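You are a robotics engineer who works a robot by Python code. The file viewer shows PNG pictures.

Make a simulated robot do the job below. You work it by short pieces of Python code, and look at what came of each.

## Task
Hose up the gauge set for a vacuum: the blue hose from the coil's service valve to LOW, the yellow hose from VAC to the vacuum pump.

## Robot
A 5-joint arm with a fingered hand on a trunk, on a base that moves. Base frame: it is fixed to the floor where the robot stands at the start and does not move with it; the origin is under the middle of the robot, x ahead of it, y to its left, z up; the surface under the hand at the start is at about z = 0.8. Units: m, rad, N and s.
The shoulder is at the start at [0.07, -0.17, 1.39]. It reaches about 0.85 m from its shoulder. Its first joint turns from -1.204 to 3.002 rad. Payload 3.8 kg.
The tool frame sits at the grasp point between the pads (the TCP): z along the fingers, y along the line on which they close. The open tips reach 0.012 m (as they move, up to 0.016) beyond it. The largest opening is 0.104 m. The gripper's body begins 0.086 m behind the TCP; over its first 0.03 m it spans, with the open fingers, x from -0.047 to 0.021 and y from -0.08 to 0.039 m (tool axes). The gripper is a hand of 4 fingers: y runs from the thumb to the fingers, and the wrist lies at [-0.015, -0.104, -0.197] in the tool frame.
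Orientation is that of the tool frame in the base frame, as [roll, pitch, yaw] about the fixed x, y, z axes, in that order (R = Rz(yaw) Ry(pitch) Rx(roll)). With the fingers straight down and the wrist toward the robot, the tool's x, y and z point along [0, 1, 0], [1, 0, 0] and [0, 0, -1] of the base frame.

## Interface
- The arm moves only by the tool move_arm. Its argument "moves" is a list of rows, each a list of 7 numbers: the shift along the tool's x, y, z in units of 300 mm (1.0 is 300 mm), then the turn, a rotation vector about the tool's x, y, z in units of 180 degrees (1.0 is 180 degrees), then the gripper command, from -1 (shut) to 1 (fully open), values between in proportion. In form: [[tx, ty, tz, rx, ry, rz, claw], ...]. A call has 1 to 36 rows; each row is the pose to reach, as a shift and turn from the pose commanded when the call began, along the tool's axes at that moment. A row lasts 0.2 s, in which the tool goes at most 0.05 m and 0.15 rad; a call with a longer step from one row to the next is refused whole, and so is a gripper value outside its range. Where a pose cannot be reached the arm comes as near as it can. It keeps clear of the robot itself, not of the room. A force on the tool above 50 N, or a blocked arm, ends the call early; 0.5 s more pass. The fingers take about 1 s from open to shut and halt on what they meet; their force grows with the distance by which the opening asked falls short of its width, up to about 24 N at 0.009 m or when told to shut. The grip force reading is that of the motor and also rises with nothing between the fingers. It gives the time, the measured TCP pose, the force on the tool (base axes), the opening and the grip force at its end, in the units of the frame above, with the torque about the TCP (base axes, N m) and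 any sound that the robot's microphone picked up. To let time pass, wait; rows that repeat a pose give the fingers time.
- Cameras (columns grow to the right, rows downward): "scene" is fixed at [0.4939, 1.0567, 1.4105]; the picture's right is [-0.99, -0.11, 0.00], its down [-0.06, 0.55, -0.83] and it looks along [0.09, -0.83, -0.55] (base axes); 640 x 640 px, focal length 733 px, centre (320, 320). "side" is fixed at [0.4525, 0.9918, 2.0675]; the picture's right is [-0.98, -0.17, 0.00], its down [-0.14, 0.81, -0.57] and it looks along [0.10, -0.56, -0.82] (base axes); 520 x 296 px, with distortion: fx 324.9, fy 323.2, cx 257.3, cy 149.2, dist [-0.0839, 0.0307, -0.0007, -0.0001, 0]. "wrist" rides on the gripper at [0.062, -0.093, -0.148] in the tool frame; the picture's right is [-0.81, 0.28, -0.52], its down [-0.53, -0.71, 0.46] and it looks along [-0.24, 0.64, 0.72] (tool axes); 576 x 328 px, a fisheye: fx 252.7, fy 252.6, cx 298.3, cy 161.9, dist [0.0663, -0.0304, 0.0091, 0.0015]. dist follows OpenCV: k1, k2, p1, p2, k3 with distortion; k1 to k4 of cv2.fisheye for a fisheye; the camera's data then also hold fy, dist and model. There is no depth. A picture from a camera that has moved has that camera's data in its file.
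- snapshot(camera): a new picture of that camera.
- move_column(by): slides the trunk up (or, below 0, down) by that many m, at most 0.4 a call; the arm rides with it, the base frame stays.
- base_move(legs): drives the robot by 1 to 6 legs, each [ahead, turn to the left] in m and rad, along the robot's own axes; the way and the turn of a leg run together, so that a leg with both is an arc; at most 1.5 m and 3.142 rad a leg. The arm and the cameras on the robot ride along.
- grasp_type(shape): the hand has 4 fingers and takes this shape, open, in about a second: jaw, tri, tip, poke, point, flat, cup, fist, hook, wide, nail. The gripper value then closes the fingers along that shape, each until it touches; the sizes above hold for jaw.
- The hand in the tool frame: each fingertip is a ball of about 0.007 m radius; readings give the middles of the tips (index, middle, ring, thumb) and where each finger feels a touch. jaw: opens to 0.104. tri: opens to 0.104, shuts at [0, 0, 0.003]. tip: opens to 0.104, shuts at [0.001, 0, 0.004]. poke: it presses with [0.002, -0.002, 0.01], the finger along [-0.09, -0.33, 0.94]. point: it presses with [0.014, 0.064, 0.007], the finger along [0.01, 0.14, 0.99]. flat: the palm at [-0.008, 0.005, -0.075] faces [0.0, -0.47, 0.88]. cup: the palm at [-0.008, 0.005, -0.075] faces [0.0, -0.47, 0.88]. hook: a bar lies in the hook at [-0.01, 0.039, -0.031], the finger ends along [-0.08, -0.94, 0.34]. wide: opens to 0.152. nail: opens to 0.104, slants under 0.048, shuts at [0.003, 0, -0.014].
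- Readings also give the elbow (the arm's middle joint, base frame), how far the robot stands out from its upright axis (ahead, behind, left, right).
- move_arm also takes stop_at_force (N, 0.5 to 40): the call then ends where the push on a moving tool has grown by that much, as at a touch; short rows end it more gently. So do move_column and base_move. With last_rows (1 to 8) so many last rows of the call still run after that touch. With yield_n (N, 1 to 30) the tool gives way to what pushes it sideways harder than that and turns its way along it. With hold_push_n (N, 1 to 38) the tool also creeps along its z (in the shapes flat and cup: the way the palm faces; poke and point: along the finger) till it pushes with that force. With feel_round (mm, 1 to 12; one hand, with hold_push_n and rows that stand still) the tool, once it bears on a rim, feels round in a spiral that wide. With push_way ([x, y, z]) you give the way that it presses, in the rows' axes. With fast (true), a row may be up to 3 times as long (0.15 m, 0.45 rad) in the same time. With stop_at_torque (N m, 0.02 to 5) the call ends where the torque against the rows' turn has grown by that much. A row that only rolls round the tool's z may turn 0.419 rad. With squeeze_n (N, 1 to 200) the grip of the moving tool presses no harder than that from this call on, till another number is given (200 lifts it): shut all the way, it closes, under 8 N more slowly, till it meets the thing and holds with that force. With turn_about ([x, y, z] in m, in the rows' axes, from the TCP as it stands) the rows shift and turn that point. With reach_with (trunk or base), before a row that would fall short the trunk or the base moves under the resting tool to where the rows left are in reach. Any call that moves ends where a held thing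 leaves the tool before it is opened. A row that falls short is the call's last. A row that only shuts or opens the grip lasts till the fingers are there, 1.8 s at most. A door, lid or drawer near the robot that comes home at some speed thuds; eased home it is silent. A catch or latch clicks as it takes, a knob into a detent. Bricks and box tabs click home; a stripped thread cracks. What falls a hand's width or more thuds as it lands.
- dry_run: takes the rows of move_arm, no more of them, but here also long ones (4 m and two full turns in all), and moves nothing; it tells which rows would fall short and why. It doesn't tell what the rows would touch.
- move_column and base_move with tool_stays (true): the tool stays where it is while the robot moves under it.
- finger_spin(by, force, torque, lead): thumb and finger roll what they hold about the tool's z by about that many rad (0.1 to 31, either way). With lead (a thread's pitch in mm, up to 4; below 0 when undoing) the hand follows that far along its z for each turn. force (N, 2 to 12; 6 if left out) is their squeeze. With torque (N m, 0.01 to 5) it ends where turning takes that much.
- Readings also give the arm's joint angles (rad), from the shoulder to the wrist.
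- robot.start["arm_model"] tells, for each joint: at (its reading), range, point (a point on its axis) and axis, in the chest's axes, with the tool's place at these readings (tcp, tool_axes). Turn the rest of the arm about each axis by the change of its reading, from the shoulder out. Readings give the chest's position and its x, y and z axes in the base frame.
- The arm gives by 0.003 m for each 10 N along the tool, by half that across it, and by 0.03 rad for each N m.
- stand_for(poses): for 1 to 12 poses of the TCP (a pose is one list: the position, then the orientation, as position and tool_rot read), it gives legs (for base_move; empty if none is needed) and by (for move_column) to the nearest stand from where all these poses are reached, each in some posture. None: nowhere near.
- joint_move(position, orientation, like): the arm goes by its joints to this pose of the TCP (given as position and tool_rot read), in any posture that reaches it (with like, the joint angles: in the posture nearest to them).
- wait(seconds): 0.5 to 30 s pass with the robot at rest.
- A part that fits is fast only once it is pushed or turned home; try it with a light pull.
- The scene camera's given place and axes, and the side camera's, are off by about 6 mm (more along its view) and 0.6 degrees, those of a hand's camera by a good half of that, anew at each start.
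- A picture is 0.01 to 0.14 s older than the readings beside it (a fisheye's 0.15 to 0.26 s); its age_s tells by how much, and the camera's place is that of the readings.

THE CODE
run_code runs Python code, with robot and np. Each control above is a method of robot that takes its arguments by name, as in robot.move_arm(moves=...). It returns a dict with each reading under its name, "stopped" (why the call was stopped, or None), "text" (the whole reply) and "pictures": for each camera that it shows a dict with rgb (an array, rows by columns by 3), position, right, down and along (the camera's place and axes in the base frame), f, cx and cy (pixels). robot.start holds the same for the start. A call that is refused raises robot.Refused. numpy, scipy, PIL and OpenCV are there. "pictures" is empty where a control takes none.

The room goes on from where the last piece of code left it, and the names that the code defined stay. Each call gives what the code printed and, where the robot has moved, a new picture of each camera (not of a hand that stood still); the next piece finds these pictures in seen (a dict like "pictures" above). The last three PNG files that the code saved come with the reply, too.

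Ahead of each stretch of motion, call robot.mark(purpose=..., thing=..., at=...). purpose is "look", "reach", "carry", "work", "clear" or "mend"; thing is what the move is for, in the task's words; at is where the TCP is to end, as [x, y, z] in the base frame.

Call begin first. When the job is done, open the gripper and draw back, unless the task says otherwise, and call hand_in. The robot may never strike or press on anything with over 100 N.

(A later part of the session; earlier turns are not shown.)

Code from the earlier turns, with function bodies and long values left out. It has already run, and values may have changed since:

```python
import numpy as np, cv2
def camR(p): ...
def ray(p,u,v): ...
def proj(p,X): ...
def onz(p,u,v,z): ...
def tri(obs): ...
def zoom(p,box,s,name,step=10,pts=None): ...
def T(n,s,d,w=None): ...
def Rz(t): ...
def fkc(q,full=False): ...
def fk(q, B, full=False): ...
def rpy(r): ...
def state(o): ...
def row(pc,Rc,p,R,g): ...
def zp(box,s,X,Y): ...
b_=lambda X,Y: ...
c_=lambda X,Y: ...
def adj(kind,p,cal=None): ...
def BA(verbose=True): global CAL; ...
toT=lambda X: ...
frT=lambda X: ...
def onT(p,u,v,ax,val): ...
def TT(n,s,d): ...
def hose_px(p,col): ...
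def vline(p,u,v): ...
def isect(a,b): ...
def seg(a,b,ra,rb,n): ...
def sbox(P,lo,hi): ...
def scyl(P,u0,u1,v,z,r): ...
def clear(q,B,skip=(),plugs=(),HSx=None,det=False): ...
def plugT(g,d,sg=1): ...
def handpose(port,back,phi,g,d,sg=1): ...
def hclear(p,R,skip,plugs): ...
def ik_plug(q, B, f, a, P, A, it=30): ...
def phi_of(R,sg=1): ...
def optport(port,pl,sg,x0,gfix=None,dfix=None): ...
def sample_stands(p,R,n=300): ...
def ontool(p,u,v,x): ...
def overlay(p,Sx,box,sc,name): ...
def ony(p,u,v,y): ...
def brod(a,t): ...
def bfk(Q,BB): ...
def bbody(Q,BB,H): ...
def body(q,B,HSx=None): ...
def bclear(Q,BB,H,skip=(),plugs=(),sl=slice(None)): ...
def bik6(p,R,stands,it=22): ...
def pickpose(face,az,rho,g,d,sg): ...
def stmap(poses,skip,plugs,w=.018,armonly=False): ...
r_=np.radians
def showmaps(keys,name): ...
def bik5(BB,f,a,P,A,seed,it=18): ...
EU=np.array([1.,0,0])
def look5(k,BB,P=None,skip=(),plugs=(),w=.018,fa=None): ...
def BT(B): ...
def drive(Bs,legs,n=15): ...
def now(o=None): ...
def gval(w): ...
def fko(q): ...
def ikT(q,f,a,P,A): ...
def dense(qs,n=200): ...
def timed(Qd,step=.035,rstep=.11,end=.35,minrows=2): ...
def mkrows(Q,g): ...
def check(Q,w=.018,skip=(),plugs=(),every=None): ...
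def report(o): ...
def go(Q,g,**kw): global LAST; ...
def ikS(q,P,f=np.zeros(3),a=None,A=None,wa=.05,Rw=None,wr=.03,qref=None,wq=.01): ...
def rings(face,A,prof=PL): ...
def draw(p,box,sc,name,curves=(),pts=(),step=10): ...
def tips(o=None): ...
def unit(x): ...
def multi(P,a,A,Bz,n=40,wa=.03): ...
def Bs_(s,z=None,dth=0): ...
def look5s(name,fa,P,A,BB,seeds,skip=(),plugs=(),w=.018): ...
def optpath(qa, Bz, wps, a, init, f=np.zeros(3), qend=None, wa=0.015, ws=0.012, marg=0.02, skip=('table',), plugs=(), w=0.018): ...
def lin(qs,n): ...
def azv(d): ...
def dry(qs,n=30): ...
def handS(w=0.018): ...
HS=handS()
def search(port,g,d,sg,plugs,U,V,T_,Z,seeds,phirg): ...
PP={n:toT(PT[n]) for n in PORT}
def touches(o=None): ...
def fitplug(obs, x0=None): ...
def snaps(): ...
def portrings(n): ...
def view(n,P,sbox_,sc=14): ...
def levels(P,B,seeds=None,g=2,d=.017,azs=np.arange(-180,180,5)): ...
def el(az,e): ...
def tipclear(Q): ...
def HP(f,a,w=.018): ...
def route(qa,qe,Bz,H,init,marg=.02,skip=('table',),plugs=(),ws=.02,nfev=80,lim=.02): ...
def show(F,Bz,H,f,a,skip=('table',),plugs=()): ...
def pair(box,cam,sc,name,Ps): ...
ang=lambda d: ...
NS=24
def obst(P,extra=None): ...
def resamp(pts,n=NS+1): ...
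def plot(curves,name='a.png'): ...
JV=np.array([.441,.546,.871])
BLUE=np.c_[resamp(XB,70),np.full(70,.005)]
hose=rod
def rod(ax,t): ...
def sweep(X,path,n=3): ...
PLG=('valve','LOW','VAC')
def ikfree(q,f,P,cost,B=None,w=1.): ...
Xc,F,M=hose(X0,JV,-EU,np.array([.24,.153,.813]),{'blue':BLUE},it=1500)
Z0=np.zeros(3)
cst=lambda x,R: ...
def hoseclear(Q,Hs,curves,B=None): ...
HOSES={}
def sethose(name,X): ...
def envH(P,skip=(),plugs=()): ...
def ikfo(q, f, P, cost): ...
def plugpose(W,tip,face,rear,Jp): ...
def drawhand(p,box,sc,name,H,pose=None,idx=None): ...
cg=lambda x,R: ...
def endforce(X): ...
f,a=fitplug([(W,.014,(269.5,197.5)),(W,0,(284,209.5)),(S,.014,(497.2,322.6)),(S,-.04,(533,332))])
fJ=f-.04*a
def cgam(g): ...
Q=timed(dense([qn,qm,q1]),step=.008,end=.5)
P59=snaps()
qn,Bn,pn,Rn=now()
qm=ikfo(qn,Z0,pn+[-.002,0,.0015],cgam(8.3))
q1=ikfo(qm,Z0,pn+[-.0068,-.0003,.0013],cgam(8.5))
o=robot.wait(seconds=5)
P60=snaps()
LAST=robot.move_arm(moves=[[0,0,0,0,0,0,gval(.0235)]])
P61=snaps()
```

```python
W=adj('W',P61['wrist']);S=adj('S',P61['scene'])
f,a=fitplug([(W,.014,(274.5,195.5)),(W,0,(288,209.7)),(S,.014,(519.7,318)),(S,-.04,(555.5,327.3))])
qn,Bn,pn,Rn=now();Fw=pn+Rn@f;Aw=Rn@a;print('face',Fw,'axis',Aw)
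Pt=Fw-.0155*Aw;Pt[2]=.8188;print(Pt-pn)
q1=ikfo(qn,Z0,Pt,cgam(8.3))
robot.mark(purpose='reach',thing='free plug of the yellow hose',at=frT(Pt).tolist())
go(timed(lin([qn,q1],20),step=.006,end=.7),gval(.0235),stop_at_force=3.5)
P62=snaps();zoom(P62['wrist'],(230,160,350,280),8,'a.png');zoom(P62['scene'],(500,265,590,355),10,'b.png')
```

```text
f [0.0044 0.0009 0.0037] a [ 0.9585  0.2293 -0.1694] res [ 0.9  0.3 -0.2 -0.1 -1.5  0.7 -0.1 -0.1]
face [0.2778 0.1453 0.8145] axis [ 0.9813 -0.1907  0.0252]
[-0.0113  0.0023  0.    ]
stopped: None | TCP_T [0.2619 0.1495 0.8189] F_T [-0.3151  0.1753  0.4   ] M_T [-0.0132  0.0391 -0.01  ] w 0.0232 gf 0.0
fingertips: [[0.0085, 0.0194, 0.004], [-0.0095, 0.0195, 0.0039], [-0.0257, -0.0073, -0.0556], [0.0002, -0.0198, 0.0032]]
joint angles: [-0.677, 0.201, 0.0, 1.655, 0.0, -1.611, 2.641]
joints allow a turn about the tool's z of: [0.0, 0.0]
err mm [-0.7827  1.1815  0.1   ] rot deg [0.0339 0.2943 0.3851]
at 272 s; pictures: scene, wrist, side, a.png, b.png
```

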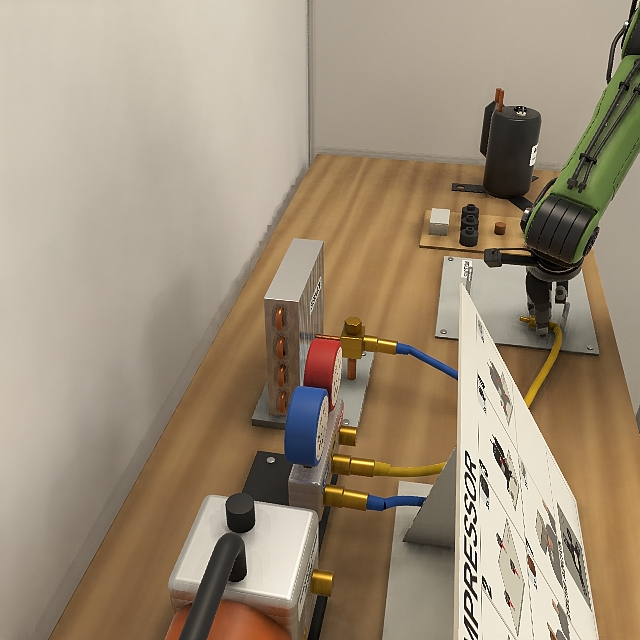

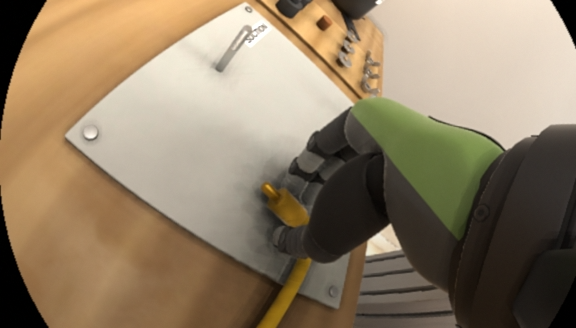

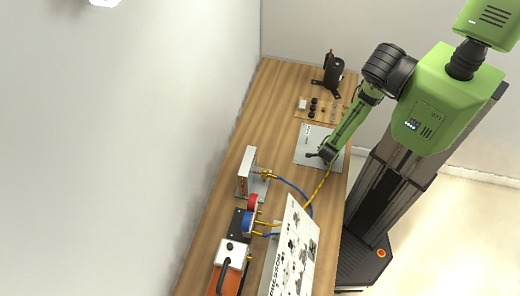

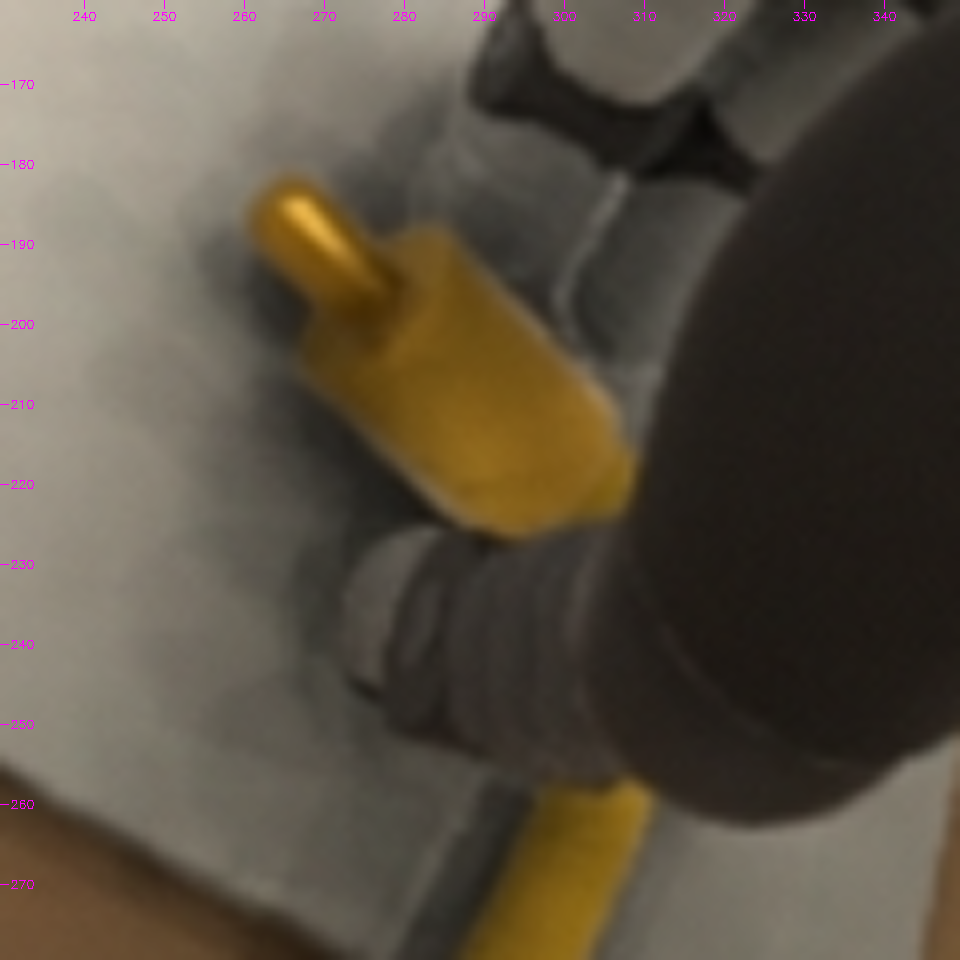

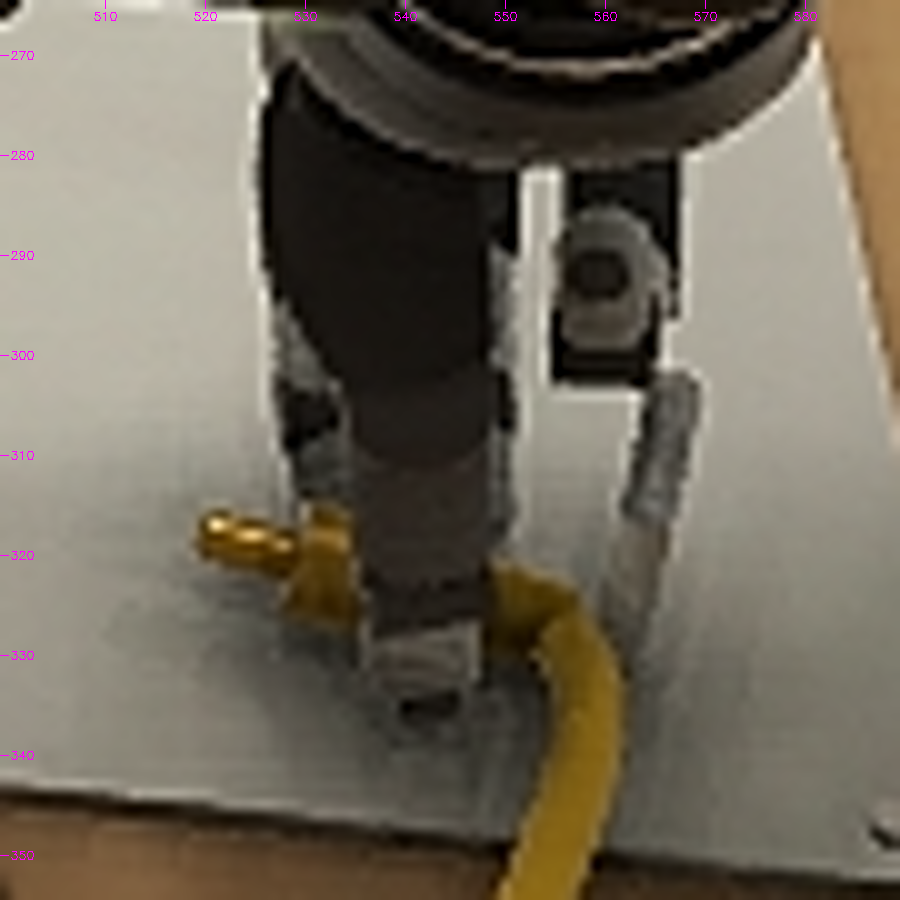

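```python
LAST=robot.move_arm(moves=[[0,0,0,0,0,0,-1]],squeeze_n=7);report(LAST)
P63=snaps();zoom(P63['wrist'],(230,160,350,280),8,'a.png');zoom(P63['scene'],(500,265,590,355),10,'b.png')
```

```text
stopped: None | TCP_T [0.2619 0.1492 0.819 ] F_T [ 0.5305 -0.3586  0.1   ] M_T [ 0.0116 -0.0191  0.    ] w 0.0133 gf 7.2
mean force: [0.17, -0.2, 0.28]
fingertips: [[0.0092, 0.0143, 0.0039], [-0.0086, 0.0128, 0.0035], [-0.0257, -0.0073, -0.0556], [0.0002, -0.016, 0.0048]]
touch: [[0.009, 0.0083, 0.0042], [-0.0065, 0.0071, 0.0051], -, [-0.0013, -0.0101, 0.0038]]
joint angles: [-0.677, 0.201, 0.0, 1.656, 0.0, -1.611, 2.639]
joints allow a turn about the tool's z of: [0.0, 0.0]
at 273 s; pictures: scene, wrist, side, a.png, b.png
```

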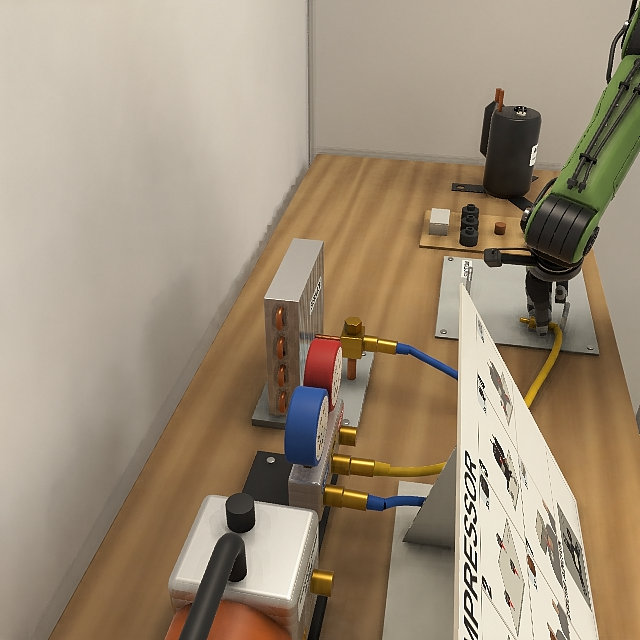

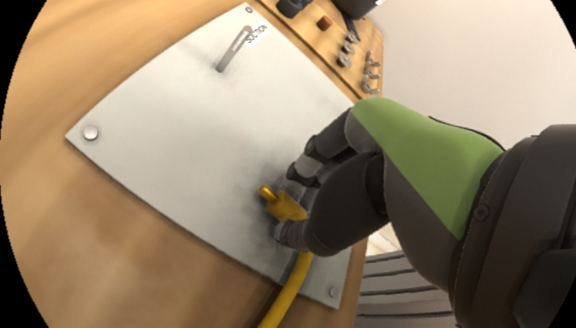

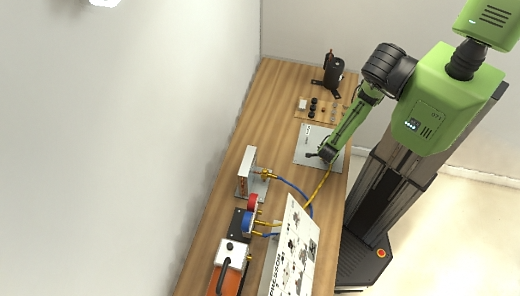

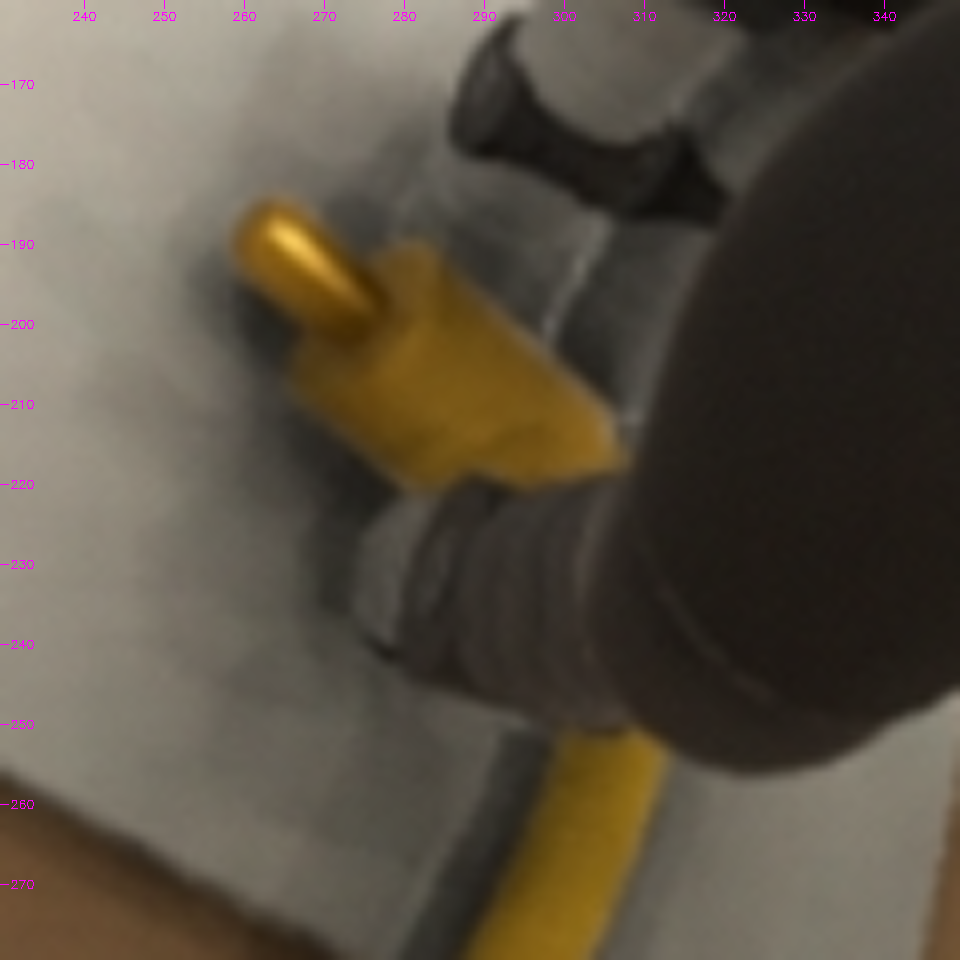

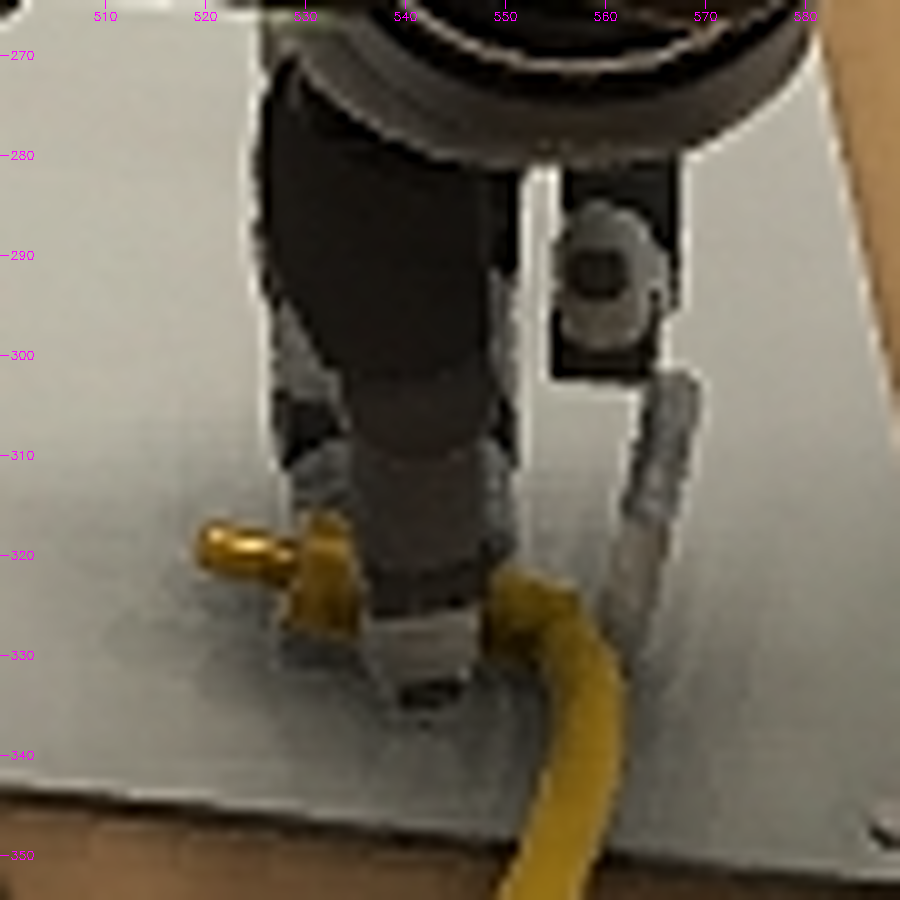

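```python
qn,Bn,pn,Rn=now()
qa=ikfo(qn,Z0,pn+[.004,.001,0],cgam(7));qb=ikfo(qa,Z0,pn+[.008,.002,-.0005],cgam(5.5));qc=ikfo(qb,Z0,pn+[.008,.002,-.003],cgam(5.5));qd=ikfo(qb,Z0,pn+[.008,.002,-.005],cgam(5.5))
robot.mark(purpose='reach',thing='free plug of the yellow hose',at=frT(fko(qc)[0]).tolist())
go(np.array([qa,qb,qc,qd]),-1,stop_at_force=10)
LAST=robot.move_arm(moves=[[0,0,0,0,0,0,-1]],squeeze_n=200);report(LAST)
P64=snaps();zoom(P64['wrist'],(230,160,350,280),8,'a.png');zoom(P64['scene'],(500,265,590,355),10,'b.png')
```

```text
stopped: None | TCP_T [0.2689 0.1513 0.8165] F_T [ 0.008  -0.0997  8.9   ] M_T [-0.0789 -0.0164  0.01  ] w 0.0127 gf 7.1
fingertips: [[0.0087, 0.0135, 0.0042], [-0.0098, 0.0124, 0.003], [-0.0255, -0.0044, -0.0652], [-0.001, -0.015, 0.004]]
touch: [[0.0112, 0.011, 0.0082], [-0.0067, 0.0092, 0.003], -, [-0.0014, -0.0086, 0.003]]
joint angles: [-0.67, 0.204, 0.0, 1.646, 0.0, -1.599, 2.723]
joints allow a turn about the tool's z of: [0.0, 0.0]
err mm [-0.9435  0.0726  2.5   ] rot deg [ 0.0736 -0.291  -0.2491]
stopped: None | TCP_T [0.2689 0.1508 0.8164] F_T [-1.4035 -0.0126  7.4   ] M_T [-0.069  -0.0156 -0.01  ] w 0.0114 gf 24.1
mean force: [-0.36, 0.18, 8.66]
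fingertips: [[0.0087, 0.0135, 0.0042], [-0.0098, 0.0124, 0.003], [-0.0255, -0.0044, -0.0652], [-0.0011, -0.0128, 0.0032]]
touch: [[0.0096, 0.0101, 0.0062], [-0.0067, 0.0084, 0.0032], -, [0.0, -0.0079, 0.0026]]
joint angles: [-0.67, 0.206, 0.0, 1.646, 0.0, -1.599, 2.723]
joints allow a turn about the tool's z of: [0.0, 0.0]
at 275 s; pictures: scene, wrist, side, a.png, b.png
```

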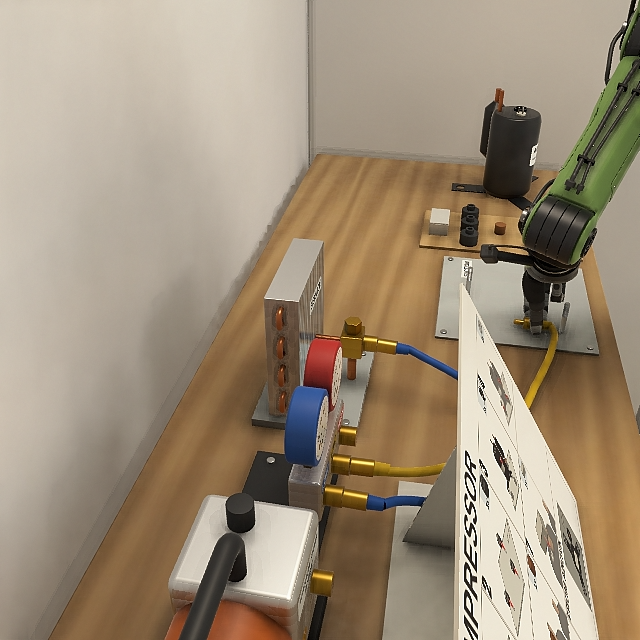

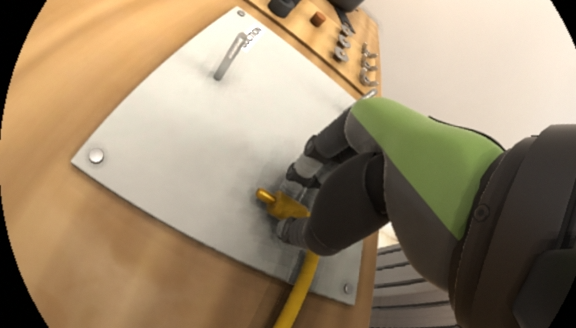

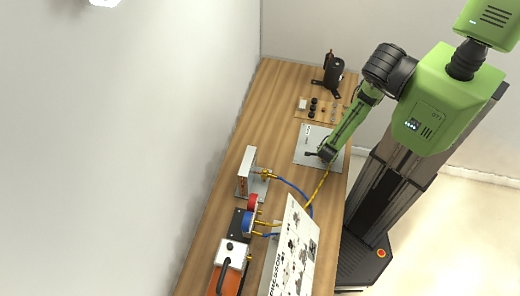

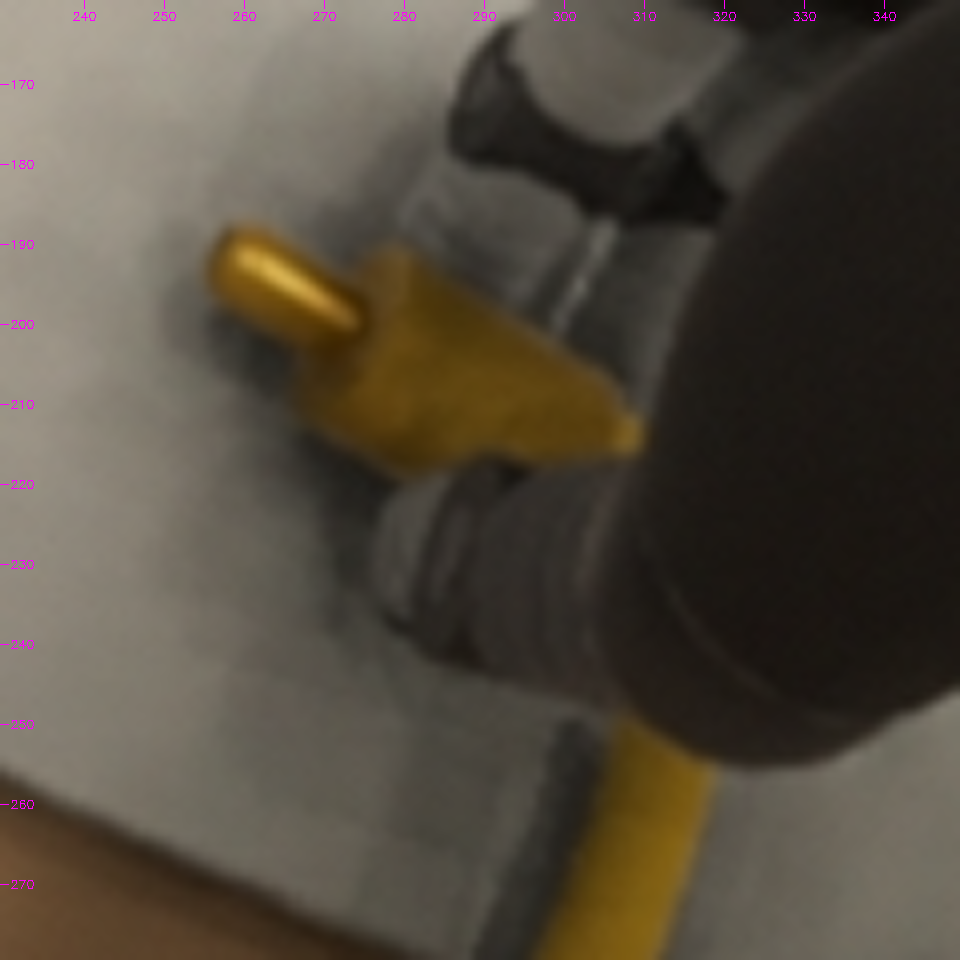

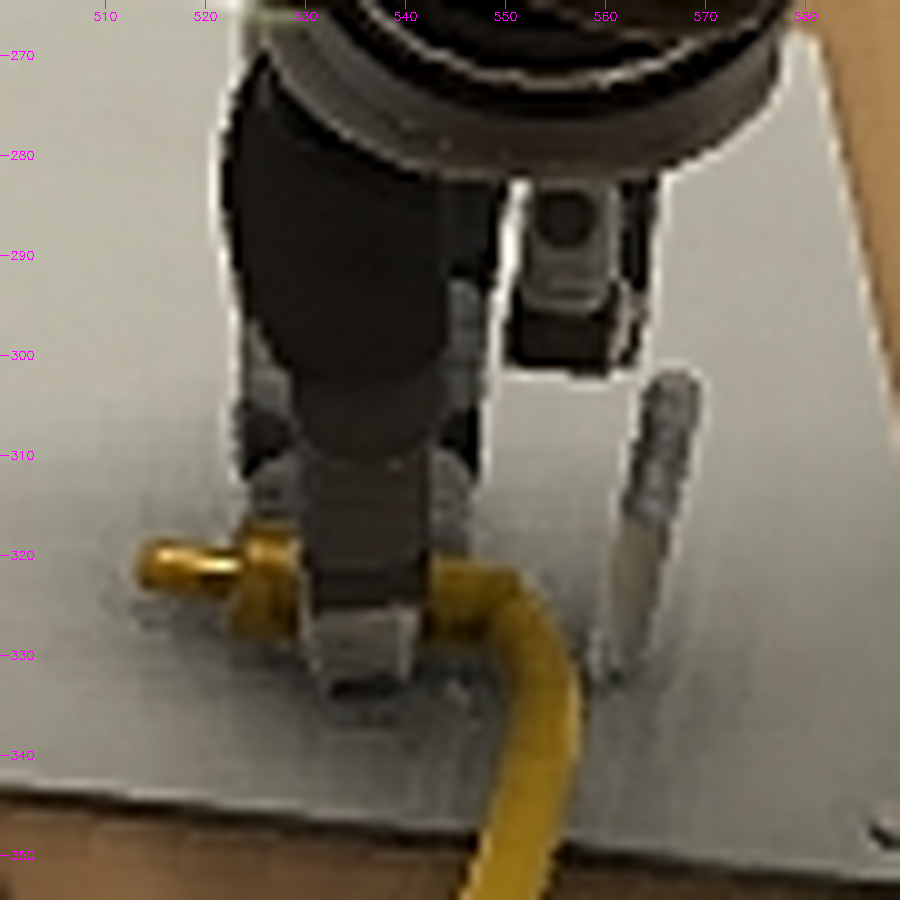

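```python
W=adj('W',P64['wrist']);S=adj('S',P64['scene'])
f,a=fitplug([(W,.014,(257,191.3)),(W,0,(272.3,200.8)),(S,.014,(513.4,320.8)),(S,0,(523,322.5)),(S,-.04,(551,326))])
qn,Bn,pn,Rn=now();print('face',pn+Rn@f,'axis',Rn@a,'gamma',np.degrees(np.arcsin(-a[2])))
sethose('yellow',None)
for z in (1.478,1.46,1.445,1.43):
    Bz=np.array([Bn[0],Bn[1],z,Bn[3]]);o=[]
    for du,dz in ((-.018,.018),(-.018,0),(0,0),(.012,0)):
        Q,ok,roll,sv=bik5(np.array([Bz]),f,a,PP['pump']+[du,0,dz],EU,[.45,.08,.9,-1.56,2.49],40)
        c=clear(Q[0],Bz,('pump','blue'),PLG,HS,True)[0]
        o.append((bool(ok[0]),round(float(Q[0][2]),2),round(float(roll[0])),c))
    print(z,o)
```

```text
f [0.0164 0.0022 0.0027] a [ 0.9938 -0.0411 -0.1038] res [ 0.  -0.2  0.6  0.3 -0.4  0.5 -0.3 -0.  -0.4  0. ]
face [0.2848 0.1477 0.8122] axis [ 0.9997 -0.0205  0.013 ] gamma 5.956208891160294
1.478 [(True, 0.47, 27, (0.0207, 'board', 43)), (False, 0.31, 27, (0.0204, 'board', 44)), (False, 0.1, 26, (0.0221, 'g2', 8)), (False, 0.1, 26, (0.0134, 'g2', 8))]
1.46 [(True, 0.65, 27, (0.0207, 'board', 43)), (True, 0.47, 27, (0.0211, 'board', 49)), (False, 0.31, 26, (0.0184, 'pumpb', 5)), (False, 0.1, 26, (0.0096, 'g2', 8))]
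1.445 [(True, 0.76, 27, (0.0207, 'board', 43)), (True, 0.63, 27, (0.0211, 'board', 49)), (True, 0.4, 25, (0.0151, 'pumpb', 5)), (False, 0.25, 26, (0.006, 'pumpb', 3))]
1.43 [(True, 0.85, 27, (0.0207, 'board', 43)), (True, 0.74, 27, (0.0195, 'board', 54)), (True, 0.57, 25, (0.0151, 'pumpb', 5)), (True, 0.41, 25, (0.0042, 'pumpb', 3))]
at 275 s; pictures: none, as the robot has not moved
```

```python
H=HP(f,a);fJ=f-.04*a
DZ=.056
qe=ikT(np.array([.5,.02,.85,-1.5,2.5]),f,a,PP['pump']+[-.018,0,.018+DZ],EU);print(qe)
ql=ikfo(qn,Z0,pn+[.012,.004,.03],cgam(5.5))
wpJ=[(.29,.175,.875),(.35,.23,.92),(.405,.32,.945),(.43,.41,.945),(.432,.49,.935),(.428,.56,.935),(.42,.63,.94)]
qs=[ql]
for P in wpJ: qs.append(ikfo(qs[-1],fJ,np.array(P),lambda x,R,q_=qs[-1]:np.r_[(R@a-EU)*20,(x-q_)*1]))
qs.append(qe)
for q in qs: print(np.round(q,2),np.round(fko(q)[0],3),np.round(fko(q)[1]@a,2),clear(q,Bn,('table',),PLG,H,True)[:2])
Fr=route(ql,qe,Bn,H,lin(qs,21)[1:-1],marg=.024,skip=('table',),plugs=PLG,lim=.0,ws=.008,nfev=25)
show(Fr,Bn,H,fJ,a,plugs=PLG)
```

```text
[ 0.618  -0.0054  0.9084 -1.736   2.5992]
[-0.71  0.24  1.78 -1.68  2.68] [0.281 0.155 0.846] [1.   0.05 0.01] [(0.0198, 'studs', 52), (0.1298, 'blue', 45)]
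[-0.58  0.27  1.81 -1.96  2.69] [0.314 0.179 0.879] [1.   0.01 0.01] [(0.0616, 'studs', 52), (0.1252, 'pvalve', 45)]
[-0.57  0.37  2.04 -1.96  2.69] [0.372 0.235 0.928] [0.98 0.1  0.17] [(0.0907, 'blue', 18), (0.0996, 'pvalve', 18)]
[-0.39  0.38  2.06 -1.96  2.65] [0.426 0.325 0.956] [0.95 0.11 0.28] [(0.0636, 'pvalve', 51), (0.0672, 'blue', 52)]
[-0.15  0.3   1.9  -1.96  2.58] [0.452 0.413 0.956] [0.96 0.08 0.25] [(0.0474, 'board', 42), (0.0596, 'g1', 49)]
[ 0.08  0.2   1.65 -1.96  2.54] [0.455 0.492 0.943] [0.99 0.05 0.15] [(0.0082, 'board', 40), (0.0169, 'g1', 49)]
[ 0.3   0.12  1.37 -1.96  2.54] [0.452 0.562 0.941] [1.   0.02 0.05] [(0.0178, 'board', 40), (0.0204, 'g2', 49)]
[ 0.48  0.05  1.12 -1.87  2.57] [0.444 0.631 0.945] [1. 0. 0.] [(0.0163, 'board', 39), (0.0301, 'g2', 49)]
[ 0.62 -0.01  0.91 -1.74  2.6 ] [0.439 0.692 0.951] [1. 0. 0.] [(0.0122, 'board', 39), (0.0279, 'pumpb', 49)]
   [0.257 0.149 0.844] [-0.71  0.24  1.78 -1.68  2.68] a [1.   0.05 0.01] z [-0.1  0.  -1. ] [(0.0198, 'studs', 52), (0.1298, 'blue', 45)]
   [0.276 0.17  0.85 ] [-0.66  0.26  1.79 -1.73  2.63] a [1.   0.09 0.01] z [-0.1   0.01 -1.  ] [(0.0431, 'studs', 52), (0.1236, 'blue', 45)]
   [0.295 0.191 0.857] [-0.61  0.27  1.81 -1.77  2.59] a [0.99 0.12 0.01] z [-0.1   0.02 -0.99] [(0.0673, 'studs', 29), (0.1151, 'blue', 19)]
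   [0.313 0.212 0.865] [-0.55  0.29  1.82 -1.82  2.55] a [0.99 0.16 0.01] z [-0.1   0.03 -0.99] [(0.0905, 'blue', 18), (0.092, 'studs', 29)]
   [0.331 0.234 0.874] [-0.5   0.3   1.83 -1.86  2.5 ] a [0.98 0.19 0.01] z [-0.1   0.04 -0.99] [(0.0663, 'blue', 18), (0.0864, 'pvalve', 49)]
   [0.347 0.257 0.884] [-0.45  0.31  1.84 -1.89  2.46] a [0.97 0.23 0.02] z [-0.1   0.05 -0.99] [(0.044, 'blue', 18), (0.0579, 'pvalve', 49)]
   [0.364 0.284 0.894] [-0.38  0.31  1.85 -1.92  2.42] a [0.97 0.26 0.03] z [-0.1   0.08 -0.99] [(0.0281, 'blue', 18), (0.0321, 'pvalve', 49)]
   [0.379 0.316 0.905] [-0.31  0.31  1.85 -1.94  2.38] a [0.96 0.28 0.05] z [-0.1   0.12 -0.99] [(0.0234, 'blue', 50), (0.0241, 'pvalve', 49)]
   [0.394 0.355 0.916] [-0.23  0.29  1.85 -1.95  2.34] a [0.95 0.31 0.07] z [-0.09  0.18 -0.98] [(0.0379, 'pvalve', 0), (0.0418, 'blue', 9)]
   [0.407 0.397 0.93 ] [-0.15  0.28  1.84 -1.96  2.3 ] a [0.94 0.32 0.1 ] z [-0.09  0.25 -0.97] [(0.041, 'board', 43), (0.0666, 'pvalve', 10)]
   [0.418 0.439 0.945] [-0.06  0.25  1.83 -1.96  2.27] a [0.93 0.34 0.13] z [-0.09  0.31 -0.95] [(0.0247, 'board', 42), (0.0368, 'g1', 49)]
   [0.426 0.48  0.961] [ 0.02  0.22  1.8  -1.96  2.25] a [0.93 0.34 0.15] z [-0.1   0.37 -0.92] [(0.0237, 'board', 40), (0.0259, 'g1', 49)]
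   [0.43  0.518 0.974] [ 0.11  0.19  1.76 -1.96  2.24] a [0.93 0.34 0.16] z [-0.11  0.42 -0.9 ] [(0.0217, 'board', 39), (0.022, 'g1', 49)]
   [0.429 0.553 0.981] [ 0.18  0.15  1.7  -1.95  2.25] a [0.94 0.32 0.15] z [-0.12  0.45 -0.88] [(0.0225, 'g2', 49), (0.0228, 'board', 38)]
   [0.427 0.584 0.984] [ 0.26  0.12  1.61 -1.94  2.27] a [0.95 0.29 0.13] z [-0.13  0.47 -0.87] [(0.0232, 'board', 38), (0.0236, 'g2', 49)]
   [0.428 0.612 0.984] [ 0.33  0.09  1.51 -1.91  2.31] a [0.96 0.25 0.11] z [-0.13  0.49 -0.86] [(0.0242, 'board', 38), (0.0258, 'g2', 5)]
   [0.431 0.636 0.983] [ 0.4   0.07  1.4  -1.88  2.36] a [0.97 0.2  0.1 ] z [-0.13  0.5  -0.86] [(0.0244, 'g2', 5), (0.0268, 'board', 38)]
   [0.437 0.655 0.98 ] [ 0.46  0.06  1.29 -1.85  2.42] a [0.98 0.15 0.09] z [-0.11  0.5  -0.86] [(0.0242, 'g2', 5), (0.0309, 'board', 38)]
   [0.442 0.67  0.975] [ 0.52  0.05  1.17 -1.81  2.48] a [0.99 0.09 0.07] z [-0.09  0.5  -0.86] [(0.0247, 'g2', 5), (0.0344, 'board', 38)]
   [0.439 0.68  0.965] [ 0.58  0.03  1.04 -1.77  2.54] a [1.   0.04 0.05] z [-0.08  0.48 -0.87] [(0.0288, 'pumpb', 0), (0.0292, 'g2', 5)]
   [0.415 0.69  0.949] [ 0.62 -0.01  0.91 -1.74  2.6 ] a [1. 0. 0.] z [-0.1   0.45 -0.89] [(0.0122, 'board', 39), (0.0279, 'pumpb', 49)]
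min 0.012201766366237151
at 275 s; pictures: none, as the robot has not moved
```

```python
HOSES_keep=dict(HOSES)
def simhose(X,Qs,Bs,verbose=True,every=1):
    HOSES.clear();out=[]
    for i,(q,B) in enumerate(zip(Qs,Bs)):
        p,R=fk(q,B);Pj=p+R@fJ;Hs=handS(.014)[[2,3,4,11,12,13,14,15,16,17,19,20,21,22,23,24,25,26,27,28,29,30,31]+list(range(32,45))].copy()
        Hs=np.vstack([Hs,[-.031,.016,-.038,.008]])
        Hw=np.c_[p+Hs[:,:3]@R.T,Hs[:,3]]
        X=X+np.linspace(0,1,NS+1)[:,None]**2*(Pj-X[-1]);X,F,M=hose(X,JV,-EU,Pj,{'blue':BLUE,'hand':Hw},it=500);out.append(X)
        if verbose and i%every==0: print(np.round(Pj,3),'dir',np.round(unit(X[-2]-X[-1]),2),'Fj',np.round(endforce(X),2),{k:np.round(v,2).tolist() for k,v in F.items() if k in('board','gus','g1','g2','mani','hand','blue')},'M',round(np.linalg.norm(M),3))
    HOSES.update(HOSES_keep);return out
Qs=lin(Fr,61);Bs=[Bn]*61
for dz in np.linspace(0,DZ+.018,7)[1:]: Qs=np.vstack([Qs,qe]);Bs.append(Bn-[0,0,dz,0])
outH=simhose(Xc,Qs,Bs,every=3)
plot([(BLUE[:,:3],(0,0,255))]+[(outH[i],c) for i,c in ((15,(255,200,0)),(27,(255,140,0)),(36,(255,0,0)),(45,(200,0,200)),(66,(0,160,0)))])
```

```text
[0.257 0.149 0.844] dir [ 0.14  0.99 -0.05] Fj [ 0.03  0.35 -0.07] {} M 0.054
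[0.276 0.17  0.85 ] dir [-0.09  0.98 -0.16] Fj [-0.07  0.04 -0.09] {} M 0.036
[0.295 0.191 0.857] dir [-0.29  0.93 -0.24] Fj [-0.1  -0.08 -0.09] {} M 0.027
[0.313 0.212 0.865] dir [-0.44  0.84 -0.32] Fj [-0.1  -0.15 -0.09] {} M 0.023
[0.331 0.234 0.874] dir [-0.57  0.73 -0.38] Fj [-0.1  -0.19 -0.08] {} M 0.02
[0.347 0.257 0.884] dir [-0.68  0.59 -0.43] Fj [-0.09 -0.23 -0.07] {} M 0.019
[0.364 0.284 0.894] dir [-0.77  0.43 -0.48] Fj [-0.08 -0.27 -0.06] {} M 0.02
[0.379 0.316 0.905] dir [-0.83  0.24 -0.5 ] Fj [-0.06 -0.31 -0.04] {} M 0.021
[0.394 0.355 0.916] dir [-0.86  0.   -0.5 ] Fj [-0.04 -0.34 -0.02] {} M 0.024
[0.407 0.397 0.93 ] dir [-0.86 -0.25 -0.45] Fj [-0.02 -0.36  0.03] {} M 0.026
[0.418 0.439 0.945] dir [-0.82 -0.48 -0.32] Fj [ 0.01 -0.36  0.11] {'board': [-0.01, 0.01, 0.0]} M 0.028
[0.426 0.48  0.961] dir [-0.78 -0.61 -0.13] Fj [ 0.01 -0.31  0.2 ] {'board': [-0.04, 0.0, 0.02]} M 0.031
[0.43  0.518 0.974] dir [-0.78 -0.62  0.12] Fj [ 0.01 -0.2   0.29] {'board': [-0.04, 0.06, 0.02]} M 0.032
[0.429 0.553 0.981] dir [-0.7  -0.69  0.2 ] Fj [ 0.07 -0.14  0.29] {'board': [-0.1, 0.09, 0.06]} M 0.033
[0.427 0.584 0.984] dir [-0.49 -0.84  0.25] Fj [ 0.08 -0.21  0.28] {'board': [-0.1, 0.18, 0.06]} M 0.031
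[0.428 0.612 0.984] dir [-0.34 -0.89  0.3 ] Fj [ 0.18 -0.04  0.23] {'board': [-0.23, 0.03, 0.13]} M 0.033
[0.431 0.636 0.983] dir [-0.23 -0.89  0.38] Fj [ 0.16 -0.02  0.23] {'board': [-0.24, 0.06, 0.14]} M 0.035
[0.437 0.655 0.98 ] dir [-0.27 -0.88  0.39] Fj [ 0.03 -0.07  0.21] {'board': [-0.24, 0.18, 0.14], 'hand': [0.11, -0.02, 0.04]} M 0.038
[0.442 0.67  0.975] dir [-0.32 -0.84  0.43] Fj [-0.08  0.01  0.18] {'board': [-0.33, 0.14, 0.19], 'hand': [0.25, -0.05, 0.05]} M 0.04
[0.439 0.68  0.965] dir [-0.32 -0.74  0.6 ] Fj [-0.14  0.16  0.27] {'board': [-0.44, 0.08, 0.26], 'hand': [0.34, -0.11, -0.09]} M 0.044
[0.415 0.69  0.949] dir [-0.33 -0.69  0.64] Fj [-0.31  0.29  0.13] {'board': [-0.59, -0.01, 0.35], 'hand': [0.57, -0.13, 0.03]} M 0.048
[0.415 0.69  0.912] dir [-0.28 -0.47  0.84] Fj [-0.29  0.37 -0.04] {'board': [-0.58, -0.01, 0.34], 'hand': [0.52, -0.1, 0.14]} M 0.05
[0.415 0.69  0.875] dir [-0.05  0.03  1.  ] Fj [ 0.1   0.41 -0.16] {'board': [-0.61, -0.01, 0.36], 'hand': [0.14, -0.01, 0.03]} M 0.049
at 275 s; pictures: a.png
```

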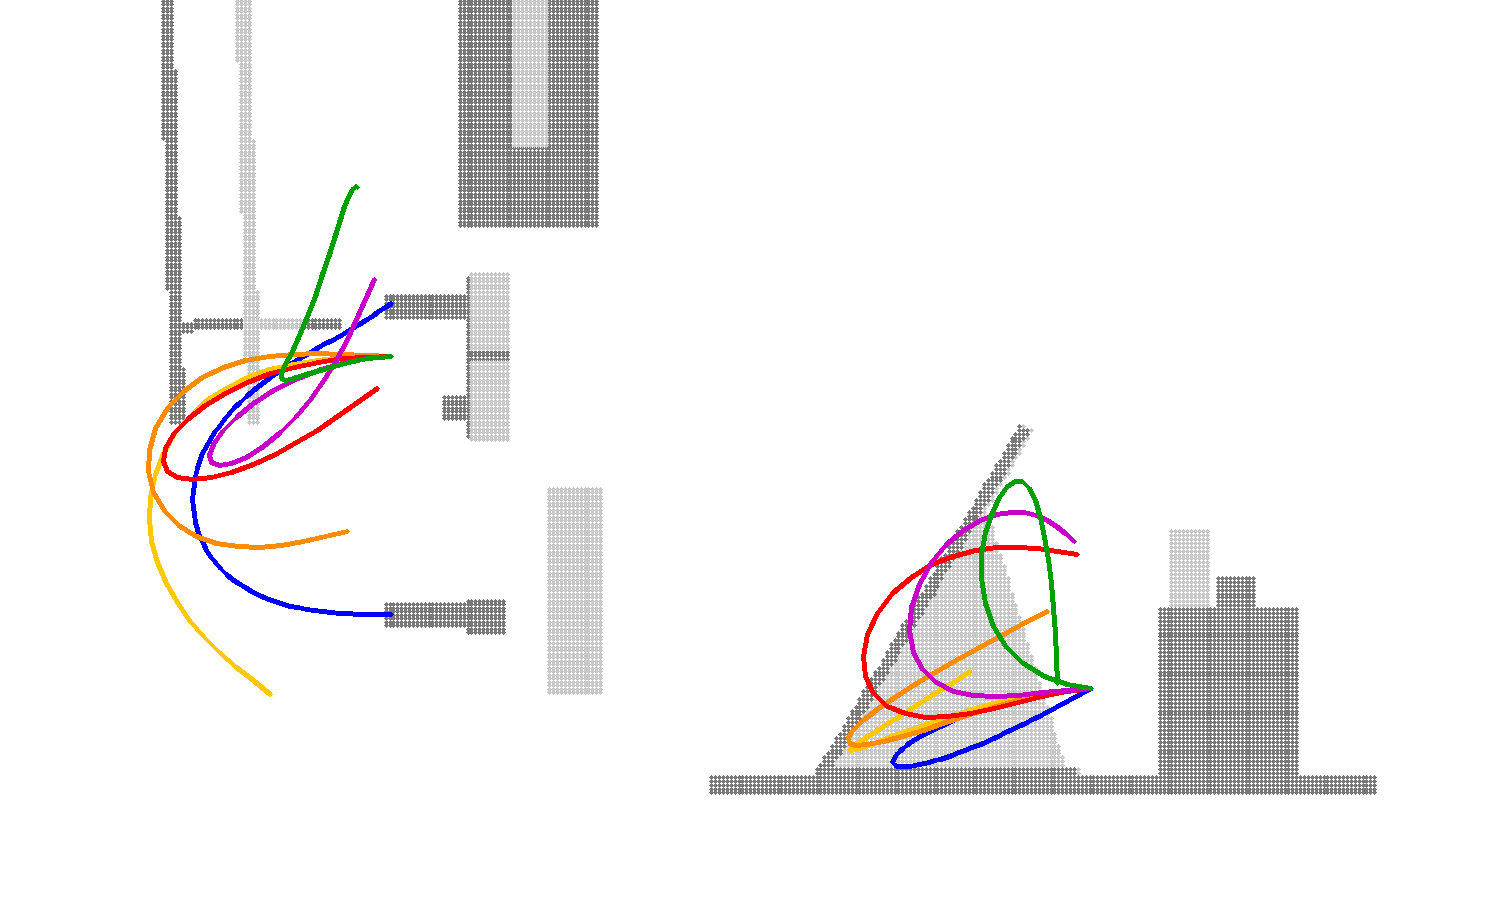

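```python
wpJ=[(.29,.175,.865),(.345,.24,.895),(.40,.32,.92),(.43,.41,.92),(.432,.49,.915),(.428,.56,.915),(.42,.63,.915),(.415,.69,.91)]
qs=[ql]
for P in wpJ: qs.append(ikfo(qs[-1],fJ,np.array(P),lambda x,R,q_=qs[-1]:np.r_[(R@a-EU)*20,(x-q_)*1]))
for q in qs: print(np.round(q,2),np.round(fko(q)[0],3),np.round(fko(q)[1]@a,2),clear(q,Bn,('table',),PLG,H,True)[:2])
QsL=lin(qs,57);BsL=[Bn]*57
outL=simhose(Xc,QsL,BsL,every=3)
plot([(BLUE[:,:3],(0,0,255))]+[(outL[i],c) for i,c in ((21,(255,200,0)),(35,(255,140,0)),(42,(255,0,0)),(49,(200,0,200)),(56,(0,160,0)))])
```

```text
[-0.71  0.24  1.78 -1.68  2.68] [0.281 0.155 0.846] [1.   0.05 0.01] [(0.0198, 'studs', 52), (0.1298, 'blue', 45)]
[-0.56  0.27  1.76 -1.94  2.68] [0.314 0.178 0.869] [1. 0. 0.] [(0.0587, 'studs', 52), (0.1131, 'pvalve', 45)]
[-0.49  0.32  1.9  -1.96  2.65] [0.368 0.245 0.902] [0.99 0.07 0.11] [(0.0691, 'blue', 18), (0.0839, 'pvalve', 49)]
[-0.33  0.34  1.93 -1.96  2.62] [0.422 0.324 0.929] [0.97 0.1  0.21] [(0.0388, 'pvalve', 50), (0.043, 'blue', 52)]
[-0.08  0.28  1.75 -1.96  2.55] [0.453 0.413 0.929] [0.98 0.07 0.18] [(0.0318, 'board', 43), (0.062, 'g1', 49)]
[ 0.15  0.19  1.49 -1.96  2.53] [0.455 0.492 0.922] [1.   0.04 0.09] [(0.0156, 'board', 41), (0.0165, 'g1', 49)]
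[ 0.36  0.11  1.2  -1.92  2.55] [0.452 0.562 0.92 ] [1. 0. 0.] [(0.0204, 'mani', 49), (0.0211, 'g1', 8)]
[ 0.49  0.05  1.02 -1.78  2.57] [0.444 0.631 0.92 ] [1. 0. 0.] [(0.0194, 'board', 41), (0.0279, 'gus', 29)]
[ 0.64 -0.    0.74 -1.58  2.6 ] [0.439 0.691 0.915] [1. 0. 0.] [(0.0157, 'board', 41), (0.0234, 'pumpb', 49)]
[0.257 0.149 0.844] dir [ 0.14  0.99 -0.05] Fj [ 0.03  0.35 -0.07] {} M 0.054
[0.272 0.159 0.853] dir [-0.    0.99 -0.12] Fj [-0.05  0.14 -0.08] {} M 0.043
[0.286 0.17  0.863] dir [-0.13  0.97 -0.2 ] Fj [-0.08  0.03 -0.09] {} M 0.036
[0.307 0.193 0.875] dir [-0.34  0.89 -0.29] Fj [-0.1  -0.09 -0.09] {} M 0.027
[0.33  0.22  0.887] dir [-0.53  0.76 -0.38] Fj [-0.1  -0.17 -0.08] {} M 0.022
[0.353 0.25  0.9  ] dir [-0.67  0.59 -0.45] Fj [-0.09 -0.22 -0.06] {} M 0.02
[0.377 0.285 0.91 ] dir [-0.79  0.38 -0.49] Fj [-0.08 -0.26 -0.05] {} M 0.019
[0.4   0.319 0.922] dir [-0.85  0.15 -0.5 ] Fj [-0.05 -0.29 -0.03] {} M 0.02
[0.413 0.356 0.92 ] dir [-0.87 -0.07 -0.49] Fj [-0.03 -0.33 -0.02] {} M 0.022
[0.426 0.395 0.921] dir [-0.85 -0.29 -0.45] Fj [ 0.01 -0.36  0.  ] {} M 0.023
[0.432 0.431 0.919] dir [-0.78 -0.48 -0.4 ] Fj [ 0.04 -0.38  0.02] {} M 0.025
[0.432 0.465 0.917] dir [-0.69 -0.65 -0.32] Fj [ 0.08 -0.4   0.05] {} M 0.027
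[0.432 0.499 0.917] dir [-0.59 -0.79 -0.18] Fj [ 0.11 -0.4   0.1 ] {} M 0.028
[0.431 0.529 0.916] dir [-0.55 -0.83  0.12] Fj [ 0.13 -0.35  0.21] {'board': [-0.0, 0.0, 0.0]} M 0.029
[0.428 0.559 0.918] dir [-0.63 -0.58  0.52] Fj [ 0.06 -0.12  0.38] {'board': [-0.06, 0.07, 0.04]} M 0.039
[0.425 0.589 0.917] dir [-0.42 -0.7   0.58] Fj [ 0.09 -0.17  0.38] {'board': [-0.03, 0.16, 0.01]} M 0.034
[0.421 0.619 0.917] dir [-0.36 -0.75  0.55] Fj [-0.05 -0.11  0.3 ] {'board': [-0.16, 0.21, 0.09], 'hand': [0.19, -0.05, 0.06]} M 0.041
[0.419 0.646 0.916] dir [-0.32 -0.66  0.67] Fj [-0.2   0.13  0.26] {'board': [-0.39, 0.11, 0.23], 'hand': [0.45, -0.11, -0.01]} M 0.045
[0.417 0.672 0.913] dir [-0.33 -0.68  0.65] Fj [-0.26  0.09  0.14] {'board': [-0.46, 0.12, 0.26], 'hand': [0.46, -0.04, 0.13]} M 0.05
at 275 s; pictures: a.png
```

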